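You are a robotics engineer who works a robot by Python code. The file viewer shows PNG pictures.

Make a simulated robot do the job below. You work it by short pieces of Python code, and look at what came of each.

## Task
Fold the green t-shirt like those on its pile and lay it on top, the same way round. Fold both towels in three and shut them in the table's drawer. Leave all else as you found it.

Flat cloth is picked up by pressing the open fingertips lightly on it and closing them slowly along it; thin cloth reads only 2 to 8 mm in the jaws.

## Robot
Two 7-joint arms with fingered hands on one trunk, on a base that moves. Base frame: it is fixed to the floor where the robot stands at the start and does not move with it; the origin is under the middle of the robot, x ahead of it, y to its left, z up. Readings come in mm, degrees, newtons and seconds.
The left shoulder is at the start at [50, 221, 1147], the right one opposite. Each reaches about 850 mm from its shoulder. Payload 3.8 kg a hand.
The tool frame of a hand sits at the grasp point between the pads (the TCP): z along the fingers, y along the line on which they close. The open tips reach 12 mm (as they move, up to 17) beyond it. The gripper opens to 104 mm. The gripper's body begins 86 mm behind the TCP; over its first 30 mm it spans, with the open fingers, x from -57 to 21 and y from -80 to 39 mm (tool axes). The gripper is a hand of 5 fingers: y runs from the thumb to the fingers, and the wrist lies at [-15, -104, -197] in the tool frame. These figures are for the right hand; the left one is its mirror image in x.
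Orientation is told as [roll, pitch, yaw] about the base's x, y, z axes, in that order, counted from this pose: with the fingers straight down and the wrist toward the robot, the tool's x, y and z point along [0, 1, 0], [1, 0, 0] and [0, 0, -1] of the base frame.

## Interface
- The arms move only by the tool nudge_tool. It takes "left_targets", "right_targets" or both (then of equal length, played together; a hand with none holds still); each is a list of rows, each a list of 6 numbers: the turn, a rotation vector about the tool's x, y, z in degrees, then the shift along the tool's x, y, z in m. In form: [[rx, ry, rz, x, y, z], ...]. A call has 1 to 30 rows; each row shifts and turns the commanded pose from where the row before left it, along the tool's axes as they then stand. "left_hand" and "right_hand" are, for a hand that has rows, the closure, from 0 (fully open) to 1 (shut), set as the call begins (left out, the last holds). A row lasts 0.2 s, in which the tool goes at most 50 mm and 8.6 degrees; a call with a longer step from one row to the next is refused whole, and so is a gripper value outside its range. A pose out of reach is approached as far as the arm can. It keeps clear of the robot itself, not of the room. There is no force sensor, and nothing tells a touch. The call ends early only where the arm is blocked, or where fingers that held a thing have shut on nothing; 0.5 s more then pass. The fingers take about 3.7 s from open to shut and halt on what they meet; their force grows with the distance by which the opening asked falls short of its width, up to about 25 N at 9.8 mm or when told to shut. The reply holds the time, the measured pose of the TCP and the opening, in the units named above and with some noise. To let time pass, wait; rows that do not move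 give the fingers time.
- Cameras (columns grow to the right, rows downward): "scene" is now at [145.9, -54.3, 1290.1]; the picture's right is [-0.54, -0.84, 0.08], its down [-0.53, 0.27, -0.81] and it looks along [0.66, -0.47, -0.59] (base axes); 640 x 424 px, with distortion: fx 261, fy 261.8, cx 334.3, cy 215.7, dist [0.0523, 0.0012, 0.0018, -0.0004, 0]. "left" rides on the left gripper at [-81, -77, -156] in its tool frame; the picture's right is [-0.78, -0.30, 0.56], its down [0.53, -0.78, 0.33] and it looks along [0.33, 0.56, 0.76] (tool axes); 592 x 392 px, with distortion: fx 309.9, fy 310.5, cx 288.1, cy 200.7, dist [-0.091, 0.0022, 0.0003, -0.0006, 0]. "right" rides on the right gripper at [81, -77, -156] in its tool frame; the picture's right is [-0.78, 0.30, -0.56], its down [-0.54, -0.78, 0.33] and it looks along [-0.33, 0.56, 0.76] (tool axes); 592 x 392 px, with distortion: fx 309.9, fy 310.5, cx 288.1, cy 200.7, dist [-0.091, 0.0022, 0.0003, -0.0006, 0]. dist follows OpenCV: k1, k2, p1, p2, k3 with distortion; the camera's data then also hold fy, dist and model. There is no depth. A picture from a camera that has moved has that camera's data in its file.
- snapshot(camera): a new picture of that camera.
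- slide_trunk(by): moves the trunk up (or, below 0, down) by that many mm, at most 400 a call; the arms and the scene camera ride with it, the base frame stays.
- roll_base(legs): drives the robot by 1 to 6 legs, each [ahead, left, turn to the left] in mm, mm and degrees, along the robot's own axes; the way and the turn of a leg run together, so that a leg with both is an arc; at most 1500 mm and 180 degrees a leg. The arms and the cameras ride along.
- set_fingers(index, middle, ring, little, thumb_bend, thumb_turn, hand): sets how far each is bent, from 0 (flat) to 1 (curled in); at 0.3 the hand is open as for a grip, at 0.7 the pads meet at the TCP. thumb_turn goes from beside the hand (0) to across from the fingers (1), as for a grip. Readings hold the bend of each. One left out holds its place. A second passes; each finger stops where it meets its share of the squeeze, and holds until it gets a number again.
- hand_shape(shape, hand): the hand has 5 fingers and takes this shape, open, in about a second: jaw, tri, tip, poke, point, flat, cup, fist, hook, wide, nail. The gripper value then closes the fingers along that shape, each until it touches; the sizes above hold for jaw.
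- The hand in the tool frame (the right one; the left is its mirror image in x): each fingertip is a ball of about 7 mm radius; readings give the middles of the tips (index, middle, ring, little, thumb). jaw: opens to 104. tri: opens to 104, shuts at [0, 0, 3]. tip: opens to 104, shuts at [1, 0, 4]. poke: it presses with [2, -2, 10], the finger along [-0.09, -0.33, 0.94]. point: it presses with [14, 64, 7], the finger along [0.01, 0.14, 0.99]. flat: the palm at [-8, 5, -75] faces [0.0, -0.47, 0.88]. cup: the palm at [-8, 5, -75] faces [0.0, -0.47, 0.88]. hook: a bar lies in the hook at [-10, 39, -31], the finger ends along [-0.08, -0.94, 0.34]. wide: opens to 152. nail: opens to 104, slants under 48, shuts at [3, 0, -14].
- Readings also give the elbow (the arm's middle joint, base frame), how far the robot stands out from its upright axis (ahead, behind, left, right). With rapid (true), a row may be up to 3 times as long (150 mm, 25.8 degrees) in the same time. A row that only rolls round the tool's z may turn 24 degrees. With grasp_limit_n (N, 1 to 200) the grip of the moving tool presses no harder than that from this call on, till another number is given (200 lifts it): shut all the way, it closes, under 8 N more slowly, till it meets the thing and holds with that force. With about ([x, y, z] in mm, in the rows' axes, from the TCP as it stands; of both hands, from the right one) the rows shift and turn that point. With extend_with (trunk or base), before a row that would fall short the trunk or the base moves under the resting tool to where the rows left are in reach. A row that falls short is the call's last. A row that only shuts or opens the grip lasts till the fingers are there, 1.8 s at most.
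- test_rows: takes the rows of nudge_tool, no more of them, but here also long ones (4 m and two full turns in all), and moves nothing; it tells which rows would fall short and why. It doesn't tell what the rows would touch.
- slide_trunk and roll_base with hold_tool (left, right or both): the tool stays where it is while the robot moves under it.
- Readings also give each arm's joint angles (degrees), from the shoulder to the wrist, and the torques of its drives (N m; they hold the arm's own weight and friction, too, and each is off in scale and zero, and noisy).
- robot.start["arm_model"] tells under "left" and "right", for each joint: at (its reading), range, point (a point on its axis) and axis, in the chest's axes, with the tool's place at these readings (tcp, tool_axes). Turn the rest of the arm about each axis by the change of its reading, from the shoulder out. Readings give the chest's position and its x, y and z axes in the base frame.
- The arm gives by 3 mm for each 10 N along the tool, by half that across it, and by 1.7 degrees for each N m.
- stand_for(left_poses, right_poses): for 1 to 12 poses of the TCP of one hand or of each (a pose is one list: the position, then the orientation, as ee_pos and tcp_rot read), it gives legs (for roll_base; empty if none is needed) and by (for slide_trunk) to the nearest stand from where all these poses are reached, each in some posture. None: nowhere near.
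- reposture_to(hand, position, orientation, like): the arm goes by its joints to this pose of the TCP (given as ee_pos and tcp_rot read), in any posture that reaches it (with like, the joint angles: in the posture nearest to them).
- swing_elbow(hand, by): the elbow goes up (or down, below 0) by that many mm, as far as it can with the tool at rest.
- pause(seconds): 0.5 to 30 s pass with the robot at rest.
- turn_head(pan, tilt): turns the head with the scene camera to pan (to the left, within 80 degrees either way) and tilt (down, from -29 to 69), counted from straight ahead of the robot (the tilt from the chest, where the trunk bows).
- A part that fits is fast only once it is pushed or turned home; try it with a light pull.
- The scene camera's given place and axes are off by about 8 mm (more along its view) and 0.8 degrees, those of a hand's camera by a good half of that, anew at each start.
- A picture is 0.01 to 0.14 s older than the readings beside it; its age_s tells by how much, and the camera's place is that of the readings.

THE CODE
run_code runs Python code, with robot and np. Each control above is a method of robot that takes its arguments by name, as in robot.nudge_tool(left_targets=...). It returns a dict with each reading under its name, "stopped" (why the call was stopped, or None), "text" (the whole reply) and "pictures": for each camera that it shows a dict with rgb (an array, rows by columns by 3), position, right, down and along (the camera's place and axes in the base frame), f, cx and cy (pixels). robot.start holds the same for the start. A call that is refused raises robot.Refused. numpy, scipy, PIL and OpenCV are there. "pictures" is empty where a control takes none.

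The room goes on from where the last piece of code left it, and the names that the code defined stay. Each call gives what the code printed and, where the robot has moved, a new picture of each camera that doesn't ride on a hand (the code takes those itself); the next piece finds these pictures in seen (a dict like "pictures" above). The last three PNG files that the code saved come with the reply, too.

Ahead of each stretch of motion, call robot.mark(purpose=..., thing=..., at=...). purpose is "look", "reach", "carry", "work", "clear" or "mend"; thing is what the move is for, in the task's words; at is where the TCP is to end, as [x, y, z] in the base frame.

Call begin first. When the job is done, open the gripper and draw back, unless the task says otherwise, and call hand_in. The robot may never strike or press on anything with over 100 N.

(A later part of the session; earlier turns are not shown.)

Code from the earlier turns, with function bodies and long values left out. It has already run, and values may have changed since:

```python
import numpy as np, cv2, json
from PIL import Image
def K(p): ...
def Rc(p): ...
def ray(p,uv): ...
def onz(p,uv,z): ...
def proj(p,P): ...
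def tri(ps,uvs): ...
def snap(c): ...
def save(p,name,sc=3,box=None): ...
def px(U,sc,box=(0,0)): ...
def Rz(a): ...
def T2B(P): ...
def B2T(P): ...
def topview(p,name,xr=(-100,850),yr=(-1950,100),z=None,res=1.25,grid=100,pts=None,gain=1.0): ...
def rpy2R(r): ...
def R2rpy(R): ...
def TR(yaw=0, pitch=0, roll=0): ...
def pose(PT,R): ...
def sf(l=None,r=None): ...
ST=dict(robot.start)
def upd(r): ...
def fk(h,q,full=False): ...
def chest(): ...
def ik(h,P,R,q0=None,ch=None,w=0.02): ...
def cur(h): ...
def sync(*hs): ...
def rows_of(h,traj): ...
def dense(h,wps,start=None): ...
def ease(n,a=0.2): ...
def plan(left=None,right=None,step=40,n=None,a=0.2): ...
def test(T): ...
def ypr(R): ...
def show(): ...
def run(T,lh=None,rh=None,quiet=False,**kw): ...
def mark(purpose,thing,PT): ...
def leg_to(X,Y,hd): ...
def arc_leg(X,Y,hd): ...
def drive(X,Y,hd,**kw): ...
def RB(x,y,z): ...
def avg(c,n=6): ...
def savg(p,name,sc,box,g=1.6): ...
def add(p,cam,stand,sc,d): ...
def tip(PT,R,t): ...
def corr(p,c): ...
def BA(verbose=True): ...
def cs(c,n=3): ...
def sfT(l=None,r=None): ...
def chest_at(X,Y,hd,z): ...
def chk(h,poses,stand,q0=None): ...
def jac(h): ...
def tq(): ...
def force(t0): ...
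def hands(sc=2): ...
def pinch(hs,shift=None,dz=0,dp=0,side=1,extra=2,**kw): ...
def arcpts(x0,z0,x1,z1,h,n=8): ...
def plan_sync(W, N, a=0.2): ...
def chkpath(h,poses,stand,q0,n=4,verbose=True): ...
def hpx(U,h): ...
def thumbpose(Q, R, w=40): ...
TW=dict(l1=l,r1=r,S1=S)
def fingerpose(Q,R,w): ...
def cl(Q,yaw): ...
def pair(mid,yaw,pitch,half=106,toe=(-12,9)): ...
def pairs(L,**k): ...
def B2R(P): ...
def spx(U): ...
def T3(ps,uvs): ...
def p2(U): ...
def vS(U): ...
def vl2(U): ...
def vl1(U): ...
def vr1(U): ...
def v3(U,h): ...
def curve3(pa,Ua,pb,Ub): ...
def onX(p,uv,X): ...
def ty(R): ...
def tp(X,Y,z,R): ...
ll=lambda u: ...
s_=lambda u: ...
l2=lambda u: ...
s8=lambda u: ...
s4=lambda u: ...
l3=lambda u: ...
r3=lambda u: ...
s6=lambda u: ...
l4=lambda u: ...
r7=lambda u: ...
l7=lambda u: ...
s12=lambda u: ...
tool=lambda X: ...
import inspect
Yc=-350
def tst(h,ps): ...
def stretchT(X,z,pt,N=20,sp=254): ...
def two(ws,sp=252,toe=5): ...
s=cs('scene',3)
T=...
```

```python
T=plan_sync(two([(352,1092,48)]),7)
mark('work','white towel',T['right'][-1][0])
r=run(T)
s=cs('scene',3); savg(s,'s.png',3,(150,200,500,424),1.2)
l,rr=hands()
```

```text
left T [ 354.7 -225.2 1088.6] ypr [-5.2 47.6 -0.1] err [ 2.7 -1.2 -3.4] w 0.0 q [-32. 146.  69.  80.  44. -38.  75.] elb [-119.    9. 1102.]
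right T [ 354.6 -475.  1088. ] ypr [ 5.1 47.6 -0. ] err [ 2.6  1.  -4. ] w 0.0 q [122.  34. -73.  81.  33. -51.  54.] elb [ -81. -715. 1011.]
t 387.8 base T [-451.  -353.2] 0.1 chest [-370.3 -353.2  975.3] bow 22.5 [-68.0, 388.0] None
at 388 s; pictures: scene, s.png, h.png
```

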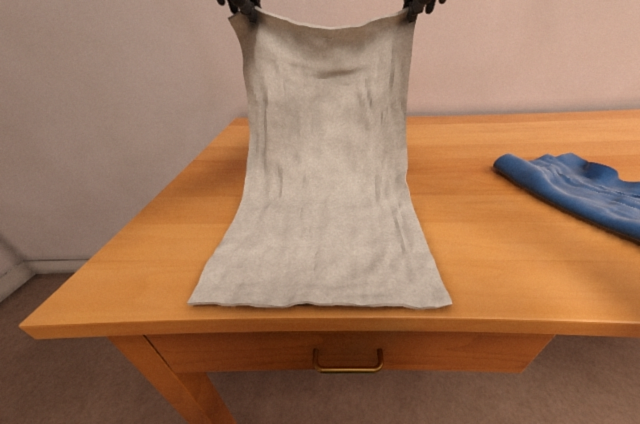

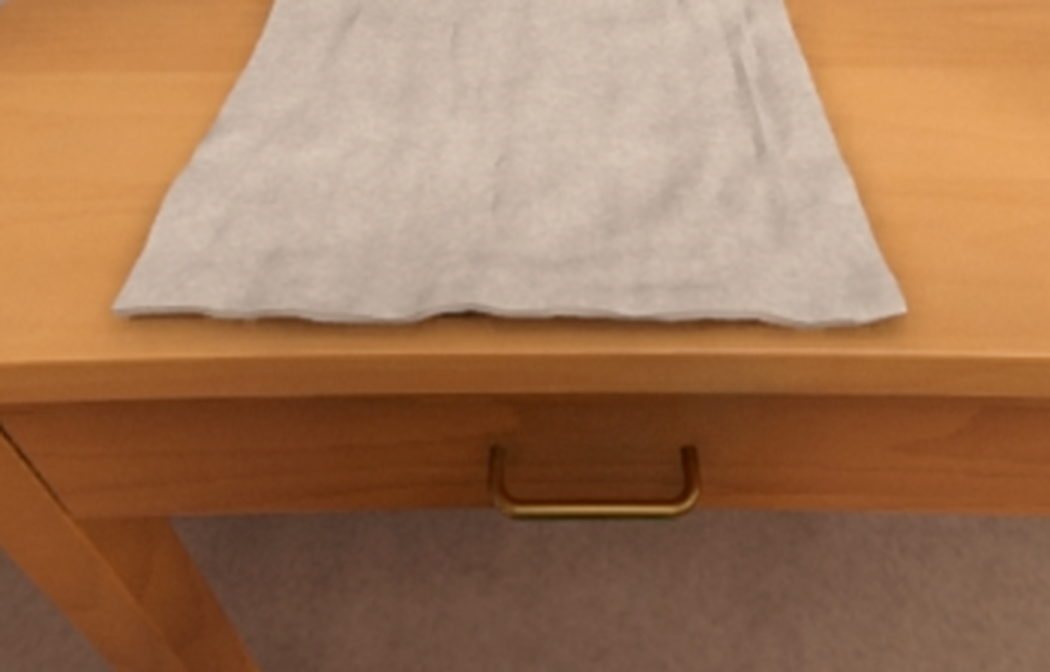

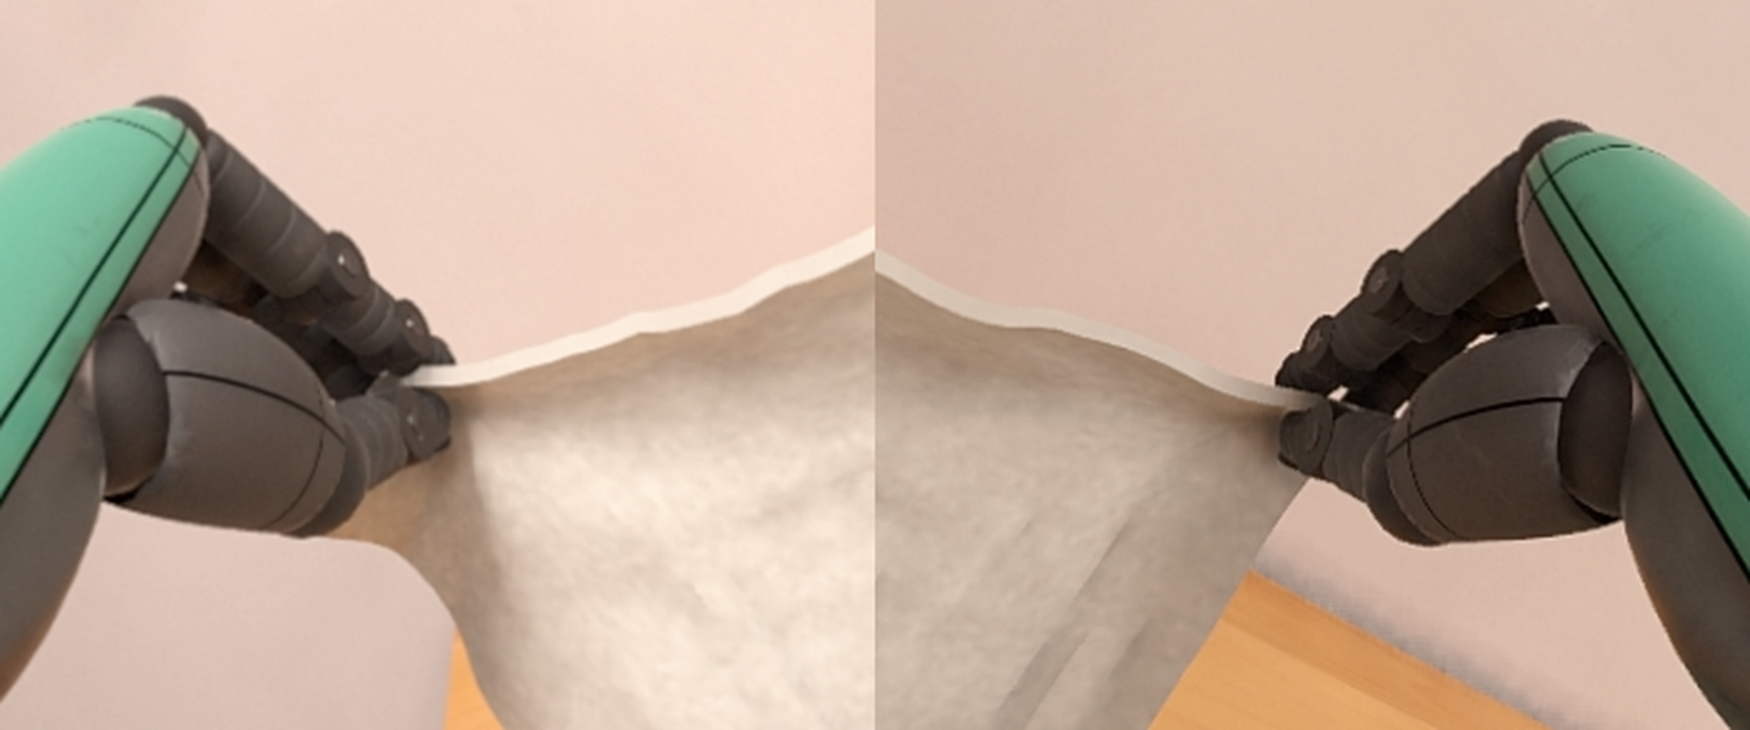

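```python
print(B2T(onz(s,np.array([(188,303),(250,306),(320,305),(390,306),(451,303)],float),805)))
T=plan_sync(two([(366,1000,47),(345,945,45),(295,895,43),(245,845,42)]),16)
r=robot.test_rows(**{h+'_targets':rows_of(h,T[h]) for h in T}); print(r['text'][:140])
if 'every row' in r['text']:
    mark('work','white towel',T['right'][-1][0])
    r=run(T)
    s=cs('scene',3); savg(s,'s.png',3,(150,100,500,340),1.2)
    l,rr=hands()
    Image.fromarray(np.hstack([l['rgb'],rr['rgb']])).save('lr.png')
```

```text
[[  19.4 -173.7  805. ]
 [  13.6 -249.4  805. ]
 [  14.  -333.5  805. ]
 [  12.6 -417.6  805. ]
 [  17.4 -491.3  805. ]]
every row is in reach
left fingertips at the last pose, as now bent (base frame): [[926.0, -292.0, 842.0], [931.0, -274.0, 841.0], [934.0, -
left T [ 247.2 -225.4  842.7] ypr [-5.1 41.9  0.1] err [ 2.2 -1.4 -2.3] w 0.0 q [-50. 130.  64. 116.   7. -56. 102.] elb [-132.   75. 1010.]
right T [ 246.  -476.2  841.9] ypr [ 4.9 41.8  0.3] err [ 1.  -0.2 -3.1] w 0.0 q [ 96.  53. -79. 116.   5. -59.  80.] elb [-138. -788.  910.]
t 392.8 base T [-451.  -353.2] 0.1 chest [-370.1 -353.2  975. ] bow 22.5 [-68.0, 388.0] None
at 393 s; pictures: scene, s.png, h.png, lr.png
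```

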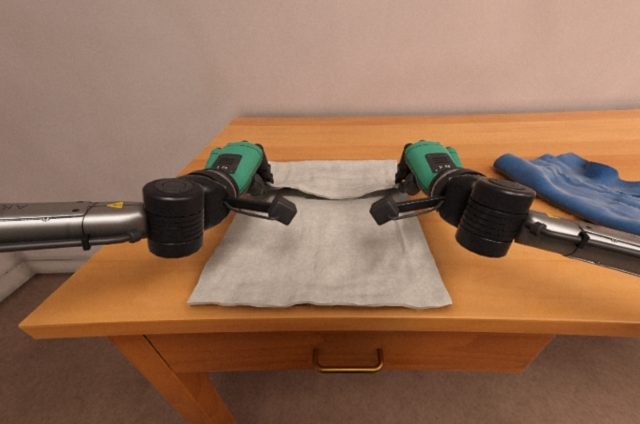

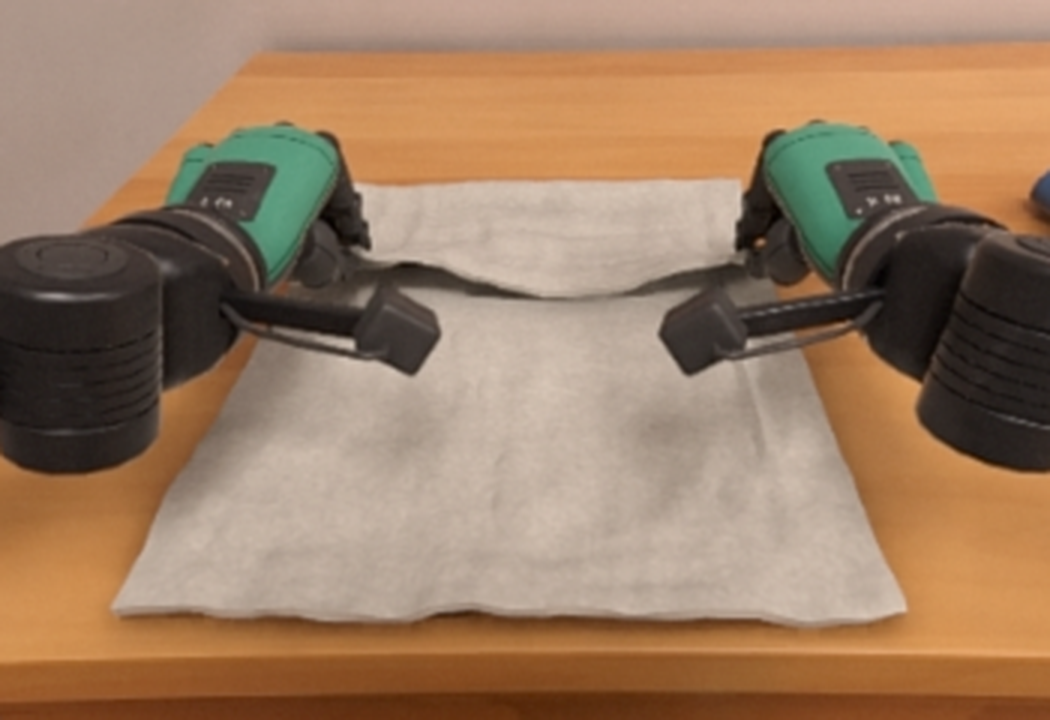

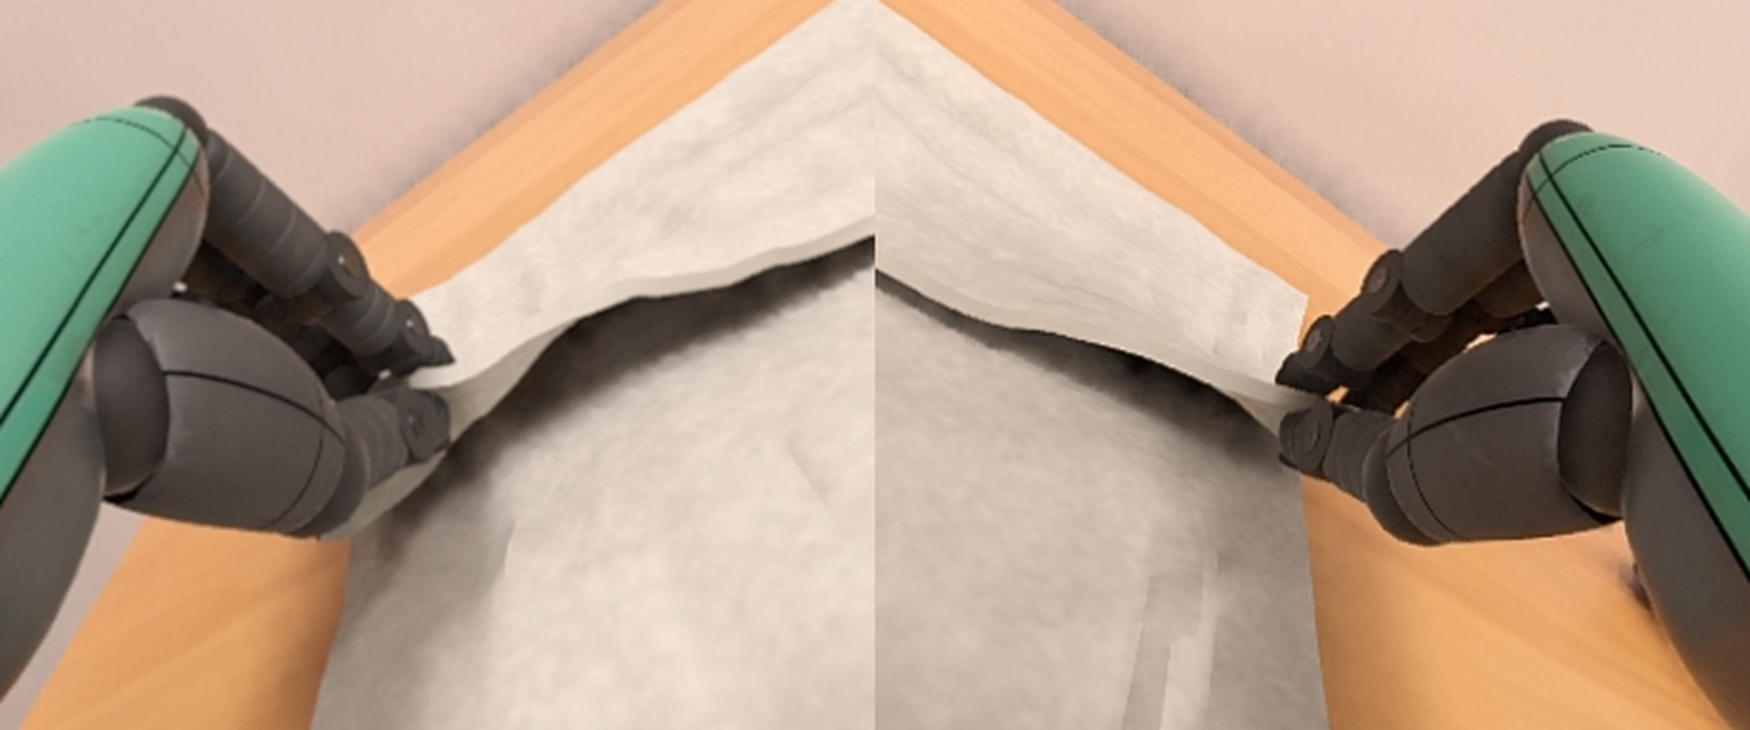

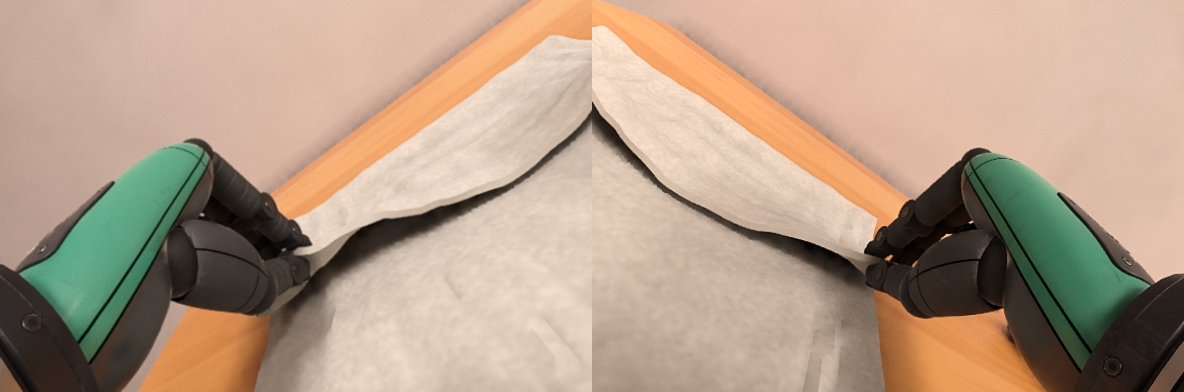

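```python
print('edge mid',B2T(onz(s,np.array([(338,199)],float),809)))
print('corner',T3([s,l,rr],[(397,160),(553,35),(284,219)]))
for z in(820,828,835): print(z,B2T(onz(s,np.array([(272,162),(330,160),(397,160)],float),z)).round(0).tolist(), B2T(onz(rr,np.array([(284,219),(150,119),(10,27)],float),z)).round(0).tolist(), B2T(onz(l,np.array([(553,35),(430,125),(305,213)],float),z)).round(0).tolist())
print(B2T(onz(s,np.array([(188,303),(250,306),(320,305),(390,306),(451,303)],float),805)))
print(B2T(onz(s,np.array([(230,224),(420,226)],float),805)))
```

```text
edge mid [[ 239.6 -357.4  809. ]]
corner (array([ 359.7, -488.2,  830.2]), [1.2, 1.9, 1.0])
820 [[378.0, -208.0, 820.0], [387.0, -340.0, 820.0], [384.0, -495.0, 820.0]] [[399.0, -499.0, 820.0], [421.0, -320.0, 820.0], [399.0, -162.0, 820.0]] [[390.0, -510.0, 820.0], [386.0, -367.0, 820.0], [388.0, -215.0, 820.0]]
828 [[361.0, -212.0, 828.0], [370.0, -341.0, 828.0], [367.0, -490.0, 828.0]] [[370.0, -490.0, 828.0], [391.0, -328.0, 828.0], [371.0, -184.0, 828.0]] [[361.0, -490.0, 828.0], [358.0, -360.0, 828.0], [359.0, -222.0, 828.0]]
835 [[346.0, -216.0, 835.0], [355.0, -341.0, 835.0], [352.0, -486.0, 835.0]] [[345.0, -483.0, 835.0], [364.0, -335.0, 835.0], [345.0, -203.0, 835.0]] [[335.0, -472.0, 835.0], [333.0, -354.0, 835.0], [334.0, -228.0, 835.0]]
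[[  19.1 -174.1  805. ]
 [  13.4 -249.5  805. ]
 [  13.7 -333.5  805. ]
 [  12.3 -417.5  805. ]
 [  17.1 -491.1  805. ]]
[[ 170.8 -174.7  805. ]
 [ 162.9 -492.7  805. ]]
at 393 s; pictures: none, as the robot has not moved
```

```python
T=plan_sync(two([(218,832,41),(204,818.5,40),(172,817.5,40)]),12)
r=robot.test_rows(**{h+'_targets':rows_of(h,T[h]) for h in T}); print(r['text'][:140])
if 'every row' in r['text']:
    mark('work','white towel',T['right'][-1][0])
    r=run(T)
    s=cs('scene',3); savg(s,'s.png',3,(150,130,500,380),1.2)
    l,rr=hands()
    print({k:ST[k] for k in ST if 'tip' in k})
```

```text
every row is in reach
left fingertips at the last pose, as now bent (base frame): [[857.0, -269.0, 814.0], [862.0, -250.0, 814.0], [865.0, -
left T [ 174.  -225.1  819.1] ypr [-5.  40.4 -0.1] err [ 2.  -1.1  1.6] w 0.0 q [-47. 125.  57. 130.   4. -64. 106.] elb [-153.   93. 1013.]
right T [ 173.3 -477.   819.3] ypr [ 5.  40.3 -0.1] err [ 1.3 -1.   1.8] w 0.0 q [ 93.  59. -81. 131.   1. -66.  84.] elb [-166. -810.  907.]
t 395.6 base T [-451.  -353.2] 0.1 chest [-371.4 -353.2  975.7] bow 22.3 [-68.0, 388.0] None
{'left_fingertips': [[-7.5, 5.6, 5.0], [12.1, 3.1, 3.7], [28.3, -0.6, 0.1], [42.6, 1.5, -12.7], [-0.6, -6.3, 2.7]], 'right_fingertips': [[7.4, 6.1, 5.3], [-13.5, 4.9, 4.3], [-28.3, -0.2, 0.9], [-43.3, 2.2, -11.1], [0.7, -5.2, 3.2]]}
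at 396 s; pictures: scene, s.png, h.png
```

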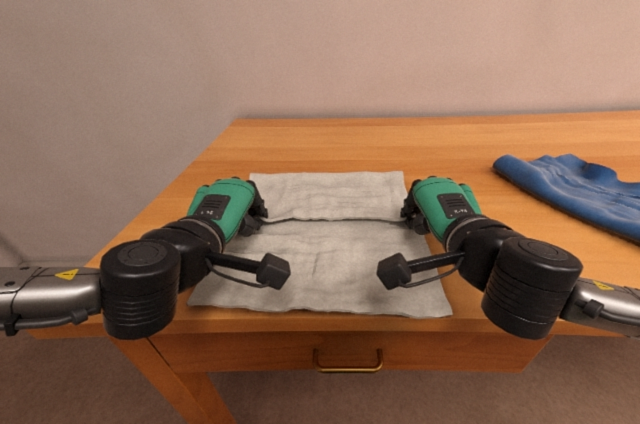

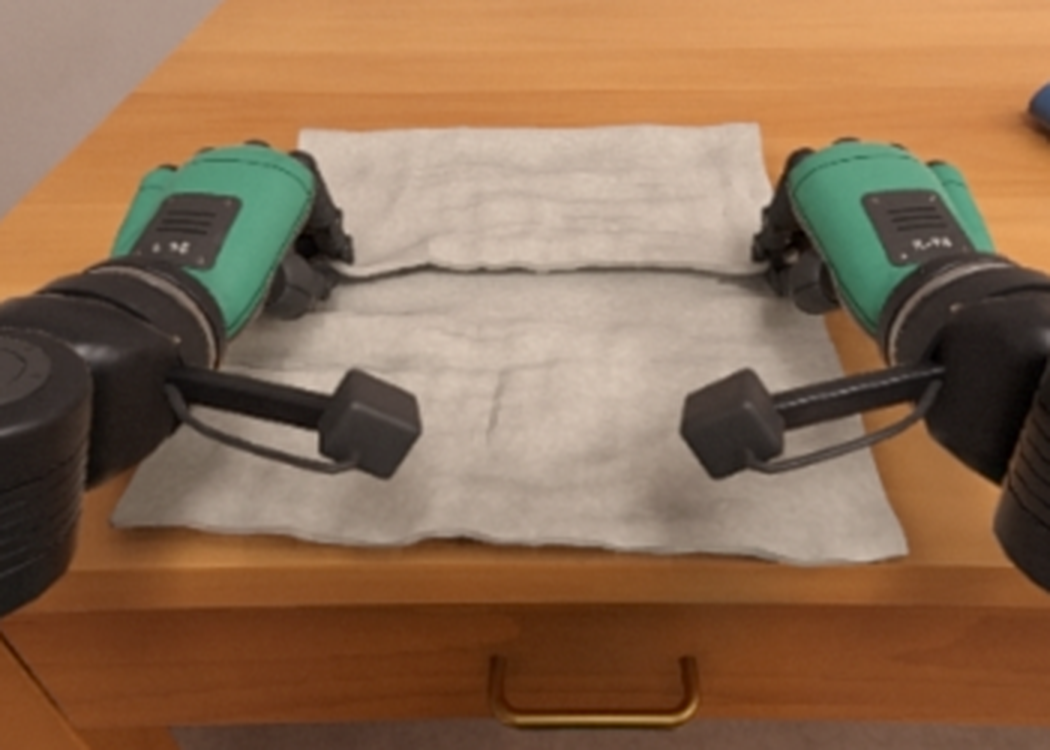

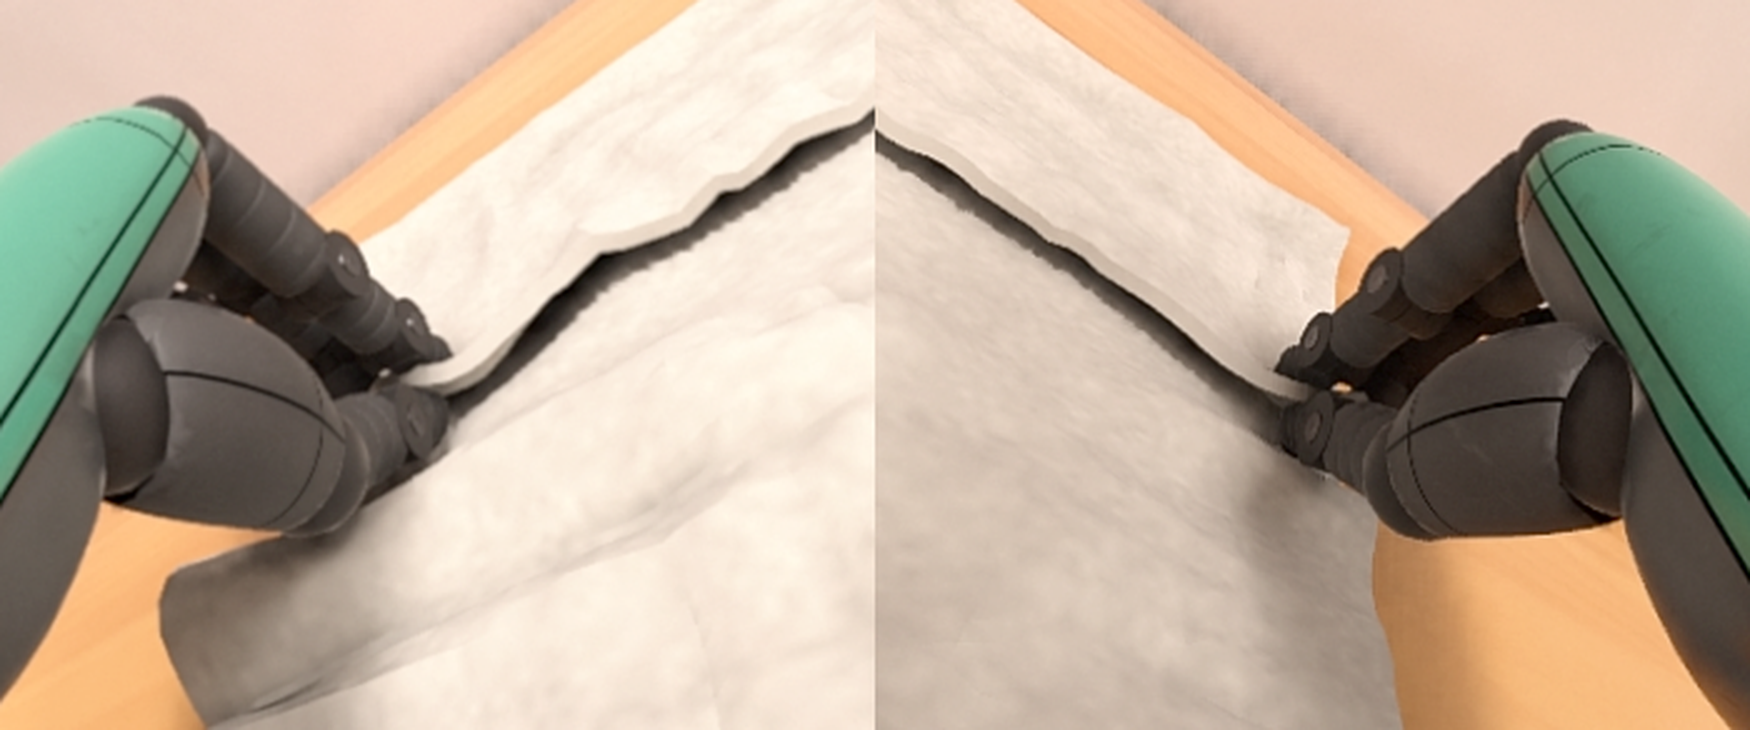

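```python
print('edge',B2T(onz(s,np.array([(293,218),(330,220),(385,220)],float),811)).round(0))
print('fold',B2T(onz(s,np.array([(250,173),(330,172),(403,171)],float),828)).round(0))
print('near',B2T(onz(s,np.array([(187,304),(250,310),(320,311),(390,314),(452,314)],float),805)).round(0))
for bx,cz in((-451,1100),(-451,1060),(-410,1130),(-390,1160)):
    print(bx,cz)
    chkpath('right',[((20,-470,830),TR(5,35)),((-10,-470,800),TR(5,35)),((150,-470,960),TR(5,20)),((300,-470,845),TR(5,-10))],(bx,-353,0,cz),[47,52,-70,118,-23,-57,88])
```

```text
edge [[ 181. -279.  811.]
 [ 175. -343.  811.]
 [ 174. -437.  811.]]
fold [[ 314. -175.  828.]
 [ 317. -341.  828.]
 [ 319. -494.  828.]]
near [[  18. -172.  805.]
 [   8. -250.  805.]
 [   6. -334.  805.]
 [   2. -416.  805.]
 [   3. -488.  805.]]
-451 1100
right [  20. -470.  830.] [ 5. 35.  0.] q [ 44.  60. -71. 140. -23. -71.  84.] e 0.0 0.0 elb [-283. -813.  954.]
right [ -10. -470.  800.] [ 5. 35.  0.] q [ 39.  61. -75. 140. -32. -72.  88.] e 0.0 0.0 elb [-299. -815.  947.]
right [ 150. -470.  960.] [ 5. 20. -0.] q [ 74.  45. -56. 117.  31. -77.  55.] e 0.0 0.0 elb [-178. -764. 1002.]
right [ 300. -470.  845.] [  5. -10.  -0.] q [ 93.   0. -56.  18.  50. -65.  11.] e 0.5 0.1 elb [ -92. -551. 1064.]
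-451 1060
right [  20. -470.  830.] [ 5. 35.  0.] q [ 51.  57. -69. 141. -18. -76.  80.] e 25.9 1.4 elb [-254. -804.  910.]
right [ -10. -470.  800.] [ 5. 35.  0.] q [ 50.  58. -80. 141. -31. -78.  88.] e 29.1 2.7 elb [-262. -807.  907.]
right [ 150. -470.  960.] [ 5. 20. -0.] q [ 84.  47. -57. 119.  37. -81.  56.] e 0.0 0.0 elb [-159. -769.  989.]
right [ 300. -470.  845.] [  5. -10.  -0.] q [ 96.   9. -60.  36.  53. -73.  18.] e 0.1 0.0 elb [ -78. -592. 1021.]
-410 1130
right [  20. -470.  830.] [ 5. 35.  0.] q [ 37.  61. -76. 140. -32. -72.  89.] e 0.0 0.0 elb [-267. -815.  979.]
right [ -10. -470.  800.] [ 5. 35.  0.] q [ 33.  61. -80. 139. -41. -73.  93.] e 0.0 0.0 elb [-282. -815.  972.]
right [ 150. -470.  960.] [ 5. 20. -0.] q [ 67.  49. -58. 124.  27. -77.  60.] e 0.0 0.0 elb [-166. -779. 1024.]
right [ 300. -470.  845.] [  5. -10.  -0.] q [ 81.  13. -60.  46.  49. -70.  23.] e 0.1 0.0 elb [ -72. -615. 1046.]
-390 1160
right [  20. -470.  830.] [ 5. 35.  0.] q [ 33.  60. -79. 137. -38. -71.  93.] e 0.0 0.0 elb [-262. -812. 1003.]
right [ -10. -470.  800.] [ 5. 35.  0.] q [ 29.  59. -83. 135. -47. -72.  97.] e 0.0 0.0 elb [-276. -811.  994.]
right [ 150. -470.  960.] [ 5. 20. -0.] q [ 62.  51. -61. 125.  22. -74.  64.] e 0.0 0.0 elb [-167. -785. 1049.]
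right [ 300. -470.  845.] [  5. -10.  -0.] q [ 76.  15. -62.  49.  49. -67.  26.] e 0.1 0.0 elb [ -68. -625. 1061.]
at 396 s; pictures: none, as the robot has not moved
```

```python
def two(ws,sp=252,toe=5):
    return {h:[((X,Yc+s*sp/2,z),TR(-toe*s,pt)) for X,z,pt in ws] for h,s in(('left',1),('right',-1))}
T={h:[] for h in('left','right')}
W=two([(172,821,40),(173,825,40),(173,828,40),(170,832,40),(162,840,40),(150,852,40),(135,868,39),(120,884,38),(110,896,37),(106,900,36)])
T={h:[(np.array(p,float),R) for p,R in W[h]] for h in W}
r=robot.test_rows(**{h+'_targets':rows_of(h,T[h]) for h in T}); print(r['text'][:140])
if 'every row' in r['text']:
    mark('clear','white towel',T['right'][-1][0])
    r=run(T,lh=0.46,rh=0.46)
    s=cs('scene',3); savg(s,'s.png',3,(150,130,500,380),1.2)
    l,rr=hands()
    Image.fromarray(np.hstack([l['rgb'],rr['rgb']])).save('lr.png')
    print({k:ST[k] for k in ST if 'tip' in k})
```

```text
every row is in reach
left fingertips at the last pose, as now bent (base frame): [[795.0, -247.0, 897.0], [801.0, -228.0, 896.0], [803.0, -
left T [ 107.  -224.4  897.8] ypr [-4.8 36.1 -0.4] err [ 1.  -0.4 -2.2] w 56.2 q [-31. 117.  62. 144.  28. -69.  94.] elb [-200.  116. 1043.]
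right T [ 107.  -476.4  897.8] ypr [ 5.  36.   0.1] err [ 1.  -0.4 -2.2] w 56.2 q [103.  64. -72. 144.  24. -78.  77.] elb [-178. -822.  944.]
t 398.4 base T [-451.  -353.2] 0.1 chest [-370.6 -353.2  975.7] bow 22.4 [-68.0, 388.0] None
{'left_fingertips': [[-6.3, 34.7, 3.8], [11.3, 35.4, 4.3], [26.8, 36.1, 0.4], [43.1, 37.5, -11.8], [-0.4, -36.1, 3.4]], 'right_fingertips': [[5.9, 34.7, 4.1], [-10.7, 35.5, 3.7], [-28.5, 35.0, -0.1], [-43.1, 38.2, -11.8], [1.5, -36.0, 3.1]]}
at 398 s; pictures: scene, s.png, h.png, lr.png
```

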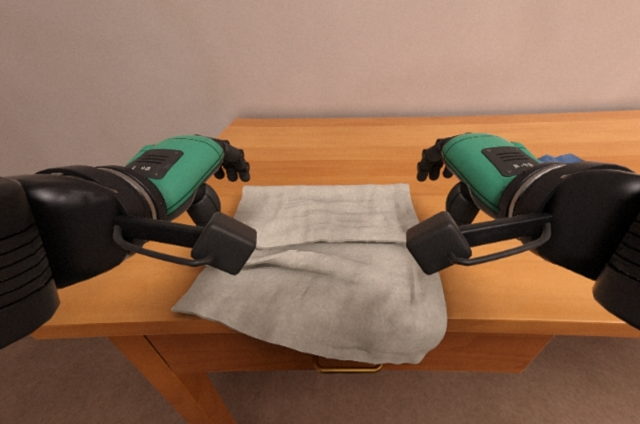

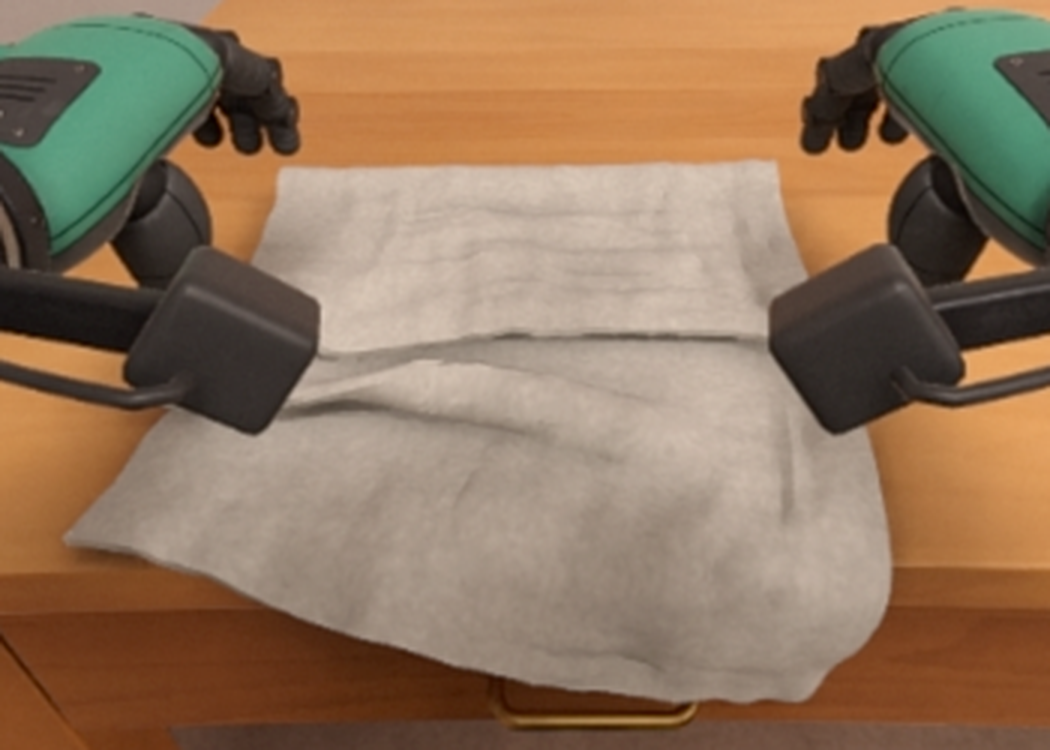

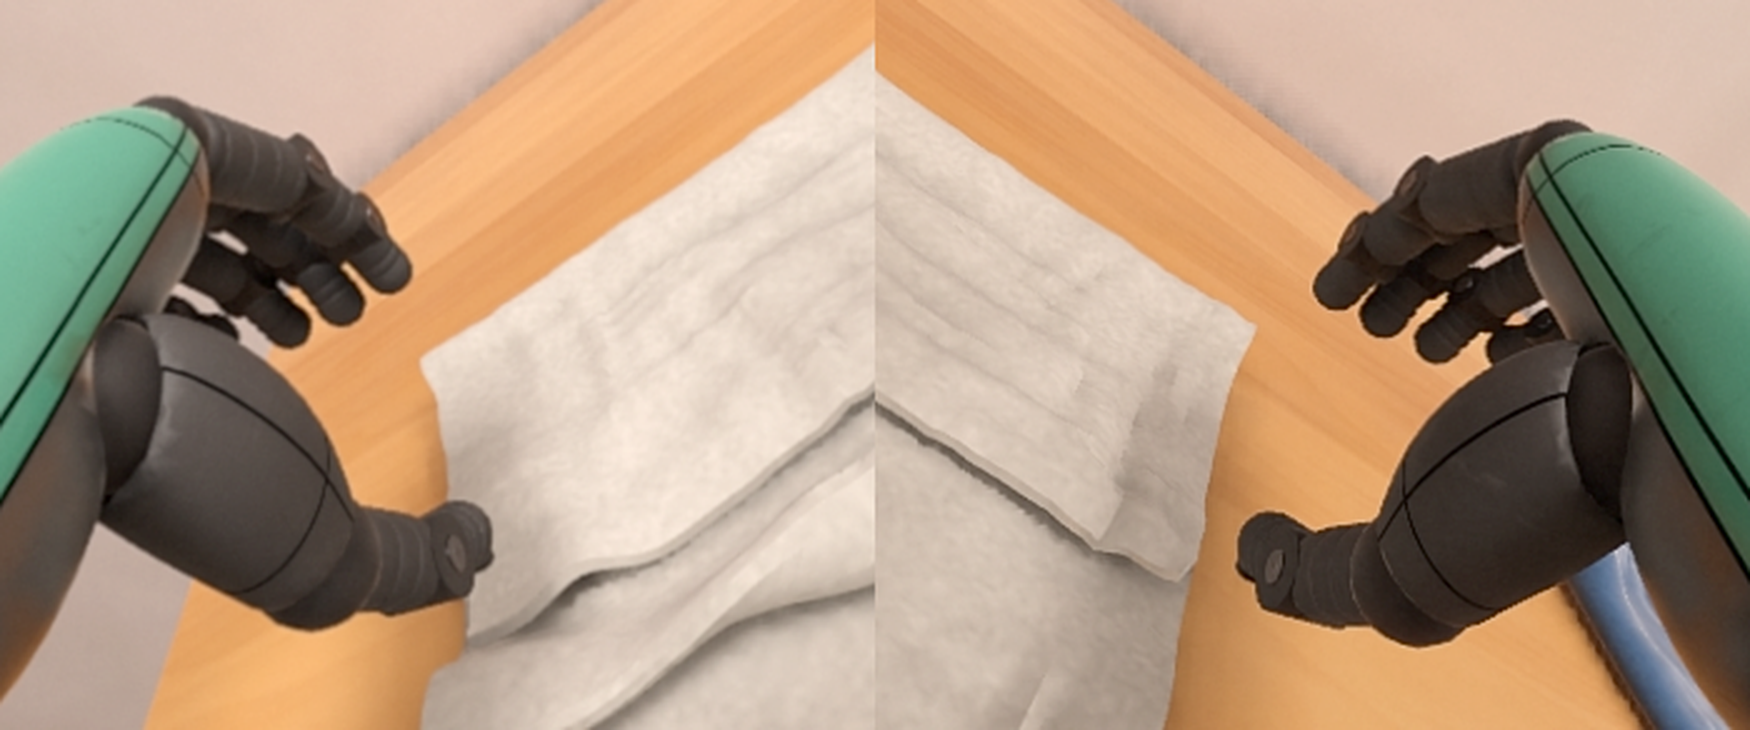

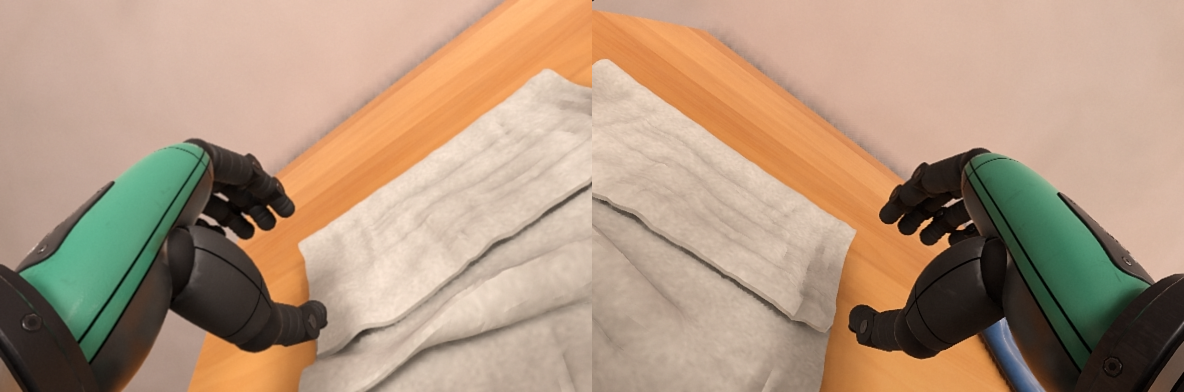

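```python
TW['w1']=(s,l,rr)
print('edge',B2T(onz(s,np.array([(258,248),(315,241),(400,242)],float),811)).round(0))
print('fold',B2T(onz(s,np.array([(243,186),(330,185),(409,183)],float),828)).round(0))
print('near',B2T(onz(s,np.array([(171,310),(210,319)],float),805)).round(0))
mark('reach','white towel',(107,-476,1045))
upd(robot.slide_trunk(by=150)); sync(); show()
upd(robot.turn_head(pan=0,tilt=38))
s=cs('scene',3); savg(s,'s.png',3,(150,100,500,350),1.2)
l,rr=hands()
Image.fromarray(np.hstack([l['rgb'],rr['rgb']])).save('lr.png')
```

```text
edge [[ 108. -237.  811.]
 [ 122. -321.  811.]
 [ 119. -451.  811.]]
fold [[ 260. -176.  828.]
 [ 263. -342.  828.]
 [ 268. -495.  828.]]
near [[  11. -158.  805.]
 [  -2. -208.  805.]]
left T [ 108.1 -224.6 1045.7] ypr [-4.8 35.7 -0.4] err [0. 0. 0.] w 56.2 q [-39. 130.  46. 131.  22. -58. 106.] elb [-237.   79. 1263.]
right T [ 108.  -476.6 1045.3] ypr [ 5.  35.6  0.1] err [0. 0. 0.] w 56.2 q [ 54.  47. -42. 131.  12. -75.  55.] elb [-229. -772. 1004.]
t 400.8 base T [-451.  -353.2] 0.1 chest [-437.3 -353.4 1146.3] bow 8.6 [-218.0, 238.0] None
at 402 s; pictures: scene, s.png, h.png, lr.png
```

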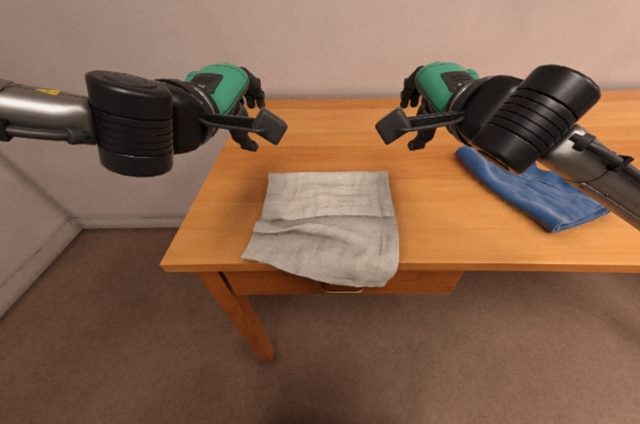

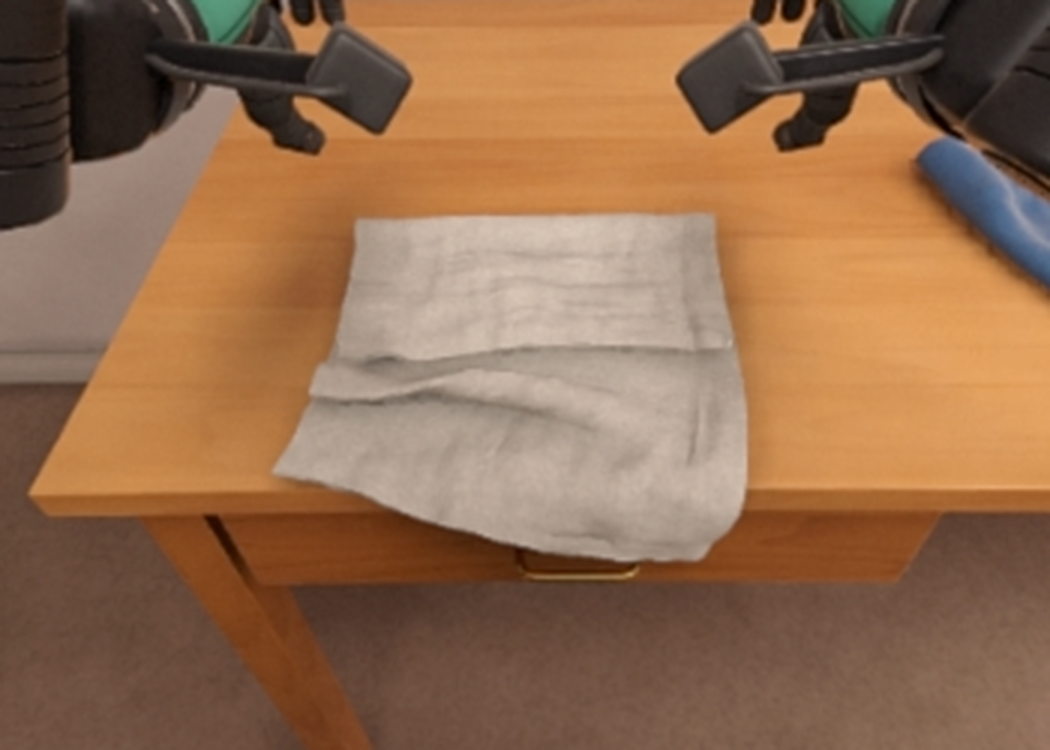

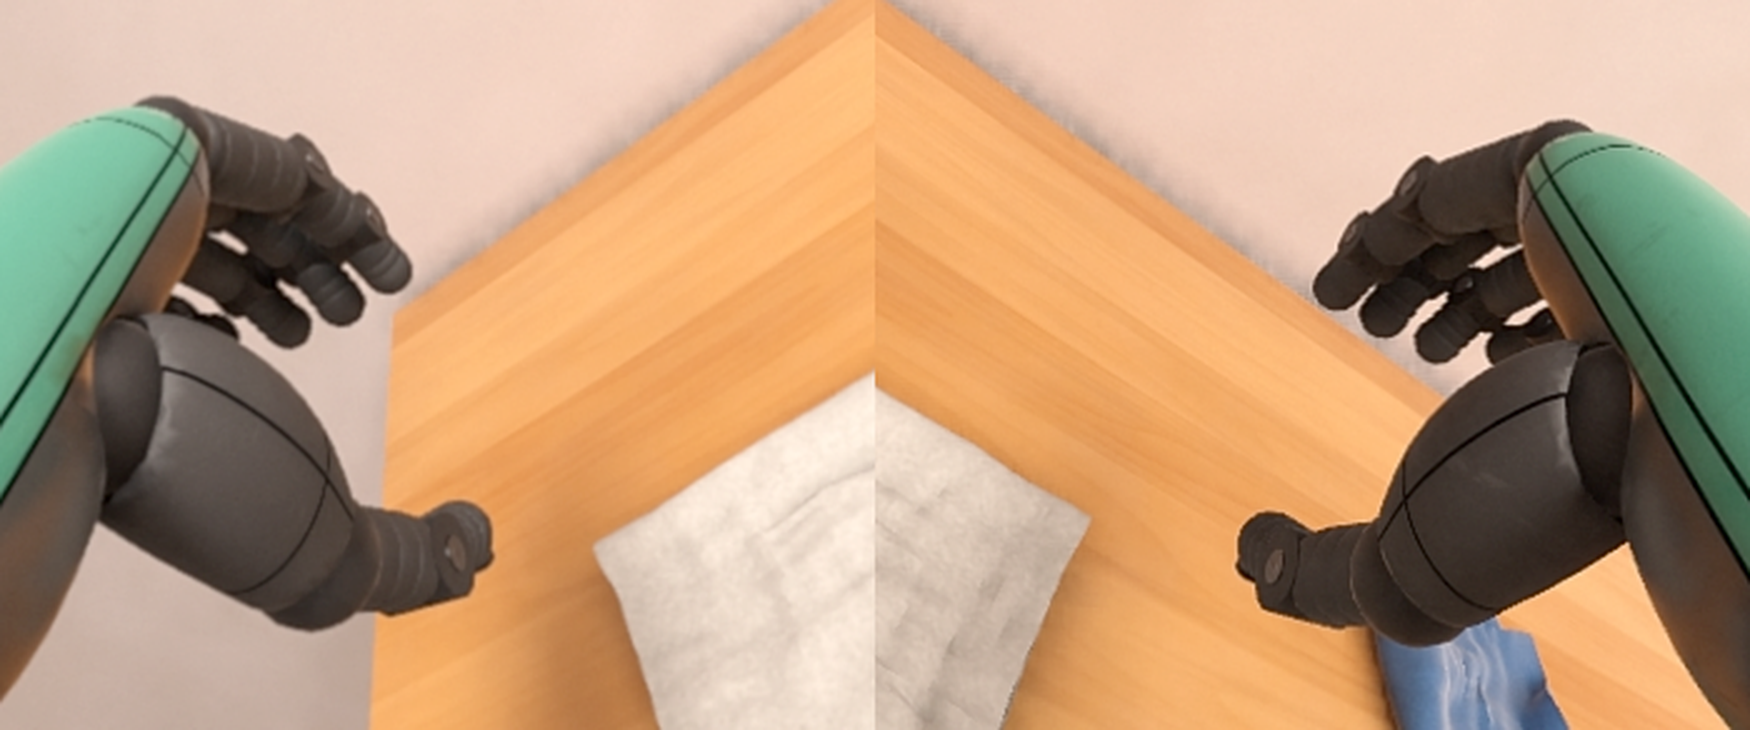

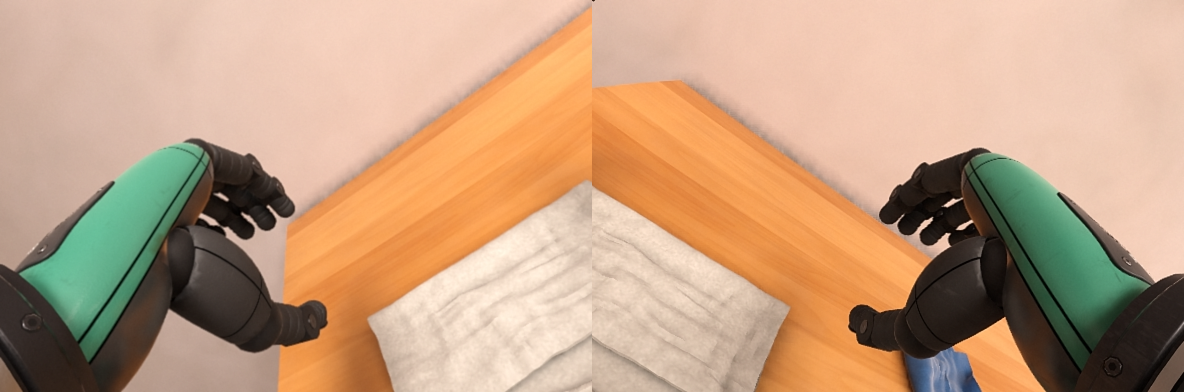

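```python
s0=TW['w1'][0]; TW['w2']=(s,l,rr)
savg(s0,'a.png',6,(330,300,470,390),1.2); savg(s,'b.png',8,(310,240,415,305),1.2)
print(T3([s0,s],[(420,362.5),(384.3,286)]))
print(T3([s0,s],[(171.5,310.5),(241,257.5)]))
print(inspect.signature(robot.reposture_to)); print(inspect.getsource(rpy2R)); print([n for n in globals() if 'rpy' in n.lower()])
qn=[47,52,-70,118,-23,-57,88]
chkpath('right',[((-40,-470,850),TR(5,35)),((-65,-470,790),TR(5,50)),((-40,-470,775),TR(5,55)),((-60,-470,850),TR(5,35)),((100,-470,960),TR(5,20)),((250,-470,845),TR(5,-12))],(-451,-353,0,1146),qn)
chkpath('left',[((-10,-200,880),TR(-5,35)),((5,-200,795),TR(-5,38)),((-20,-200,795),TR(-5,38)),((-60,-200,850),TR(-5,35)),((100,-200,960),TR(-5,20)),((250,-200,845),TR(-5,-12))],(-451,-353,0,1146),qn)
```

```text
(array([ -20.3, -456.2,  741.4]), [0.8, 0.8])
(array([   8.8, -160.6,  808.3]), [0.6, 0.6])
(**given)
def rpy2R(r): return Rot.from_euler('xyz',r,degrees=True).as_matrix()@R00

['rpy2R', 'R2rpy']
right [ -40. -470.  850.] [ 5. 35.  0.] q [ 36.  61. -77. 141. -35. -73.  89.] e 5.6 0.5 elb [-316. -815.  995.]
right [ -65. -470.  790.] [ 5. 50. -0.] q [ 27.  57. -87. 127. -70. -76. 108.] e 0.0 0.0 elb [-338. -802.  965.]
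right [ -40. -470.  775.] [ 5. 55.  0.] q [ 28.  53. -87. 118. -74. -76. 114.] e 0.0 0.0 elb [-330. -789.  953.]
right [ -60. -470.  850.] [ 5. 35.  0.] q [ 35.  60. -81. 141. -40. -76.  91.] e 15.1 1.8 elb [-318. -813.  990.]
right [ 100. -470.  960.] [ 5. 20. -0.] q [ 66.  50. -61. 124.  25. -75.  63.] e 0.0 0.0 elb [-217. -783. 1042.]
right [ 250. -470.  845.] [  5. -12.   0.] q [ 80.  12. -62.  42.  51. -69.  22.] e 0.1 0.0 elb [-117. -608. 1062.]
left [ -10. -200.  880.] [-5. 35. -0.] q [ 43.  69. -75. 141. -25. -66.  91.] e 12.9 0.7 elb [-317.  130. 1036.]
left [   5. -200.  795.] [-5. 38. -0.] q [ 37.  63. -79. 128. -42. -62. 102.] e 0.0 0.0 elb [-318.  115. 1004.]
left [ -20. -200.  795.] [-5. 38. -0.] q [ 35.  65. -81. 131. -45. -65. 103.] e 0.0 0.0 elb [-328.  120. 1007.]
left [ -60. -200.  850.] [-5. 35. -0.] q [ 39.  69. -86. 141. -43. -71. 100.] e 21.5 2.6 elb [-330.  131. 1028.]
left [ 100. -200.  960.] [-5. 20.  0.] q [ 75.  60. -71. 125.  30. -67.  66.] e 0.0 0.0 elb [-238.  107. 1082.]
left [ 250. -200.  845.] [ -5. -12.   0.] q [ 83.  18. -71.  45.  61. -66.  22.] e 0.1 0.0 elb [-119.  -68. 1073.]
at 402 s; pictures: a.png, b.png
```

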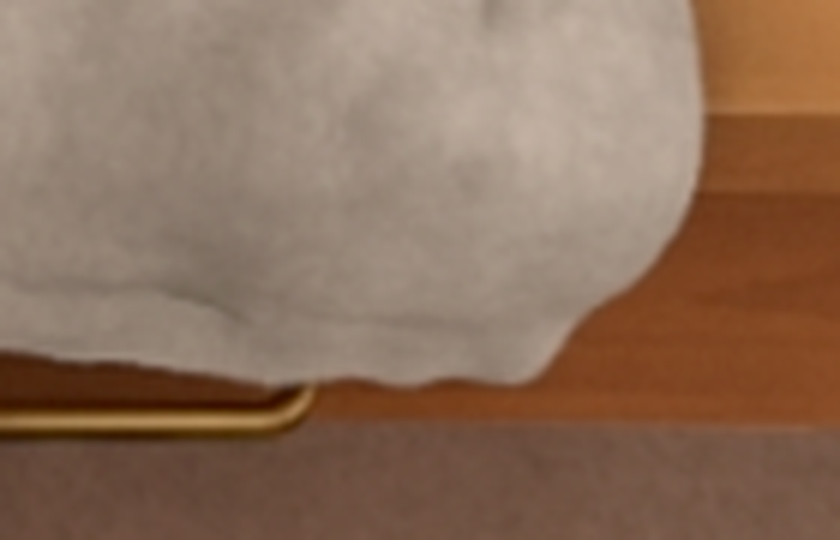

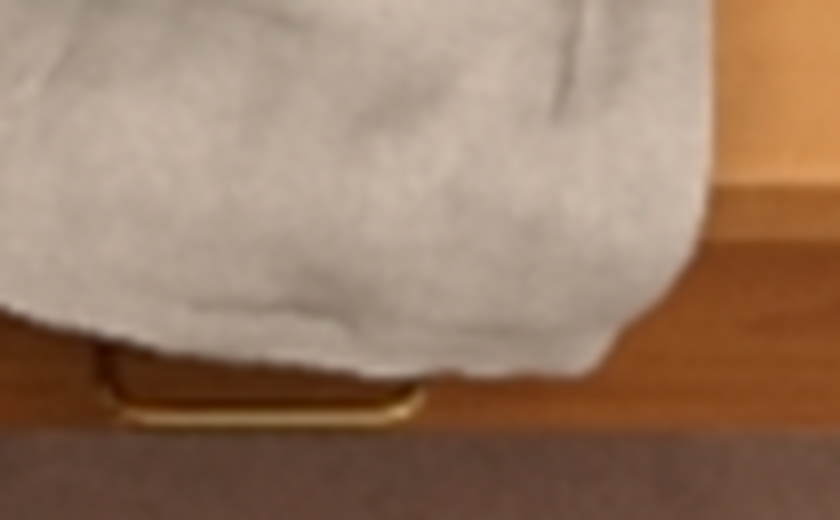

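```python
P=np.array([35,-192,905.]); R=TR(-10,38)
q=chkpath('left',[(P,R)],(-451,-353,0,1146),[43,66,-73,136,-25,-66,91])
mark('reach','white towel',P)
try:
    upd(robot.reposture_to(hand='left',position=[float(x) for x in T2B(P)],orientation=[float(x) for x in R2rpy(R)],like=[float(x) for x in q])); sync(); show()
except robot.Refused as e: print(e)
```

```text
left [  35. -192.  905.] [-10.  38.   0.] q [ 47.  73. -70. 139. -19. -54.  90.] e 0.0 0.0 elb [-321.  140. 1061.]
left T [  35.4 -191.8  904.7] ypr [-10.   38.2   0.2] err [0. 0. 0.] w 56.2 q [ 44.  72. -66. 138. -19. -54.  88.] elb [-326.  139. 1054.]
right T [ 107.3 -476.7 1046.9] ypr [ 5.  35.7  0.1] err [0. 0. 0.] w 56.2 q [ 54.  46. -42. 131.  13. -75.  55.] elb [-229. -773. 1004.]
t 405.5 base T [-451.1 -353.2] 0.1 chest [-438.2 -353.6 1145.7] bow 8.5 [-218.0, 238.0] None
at 406 s; pictures: scene
```

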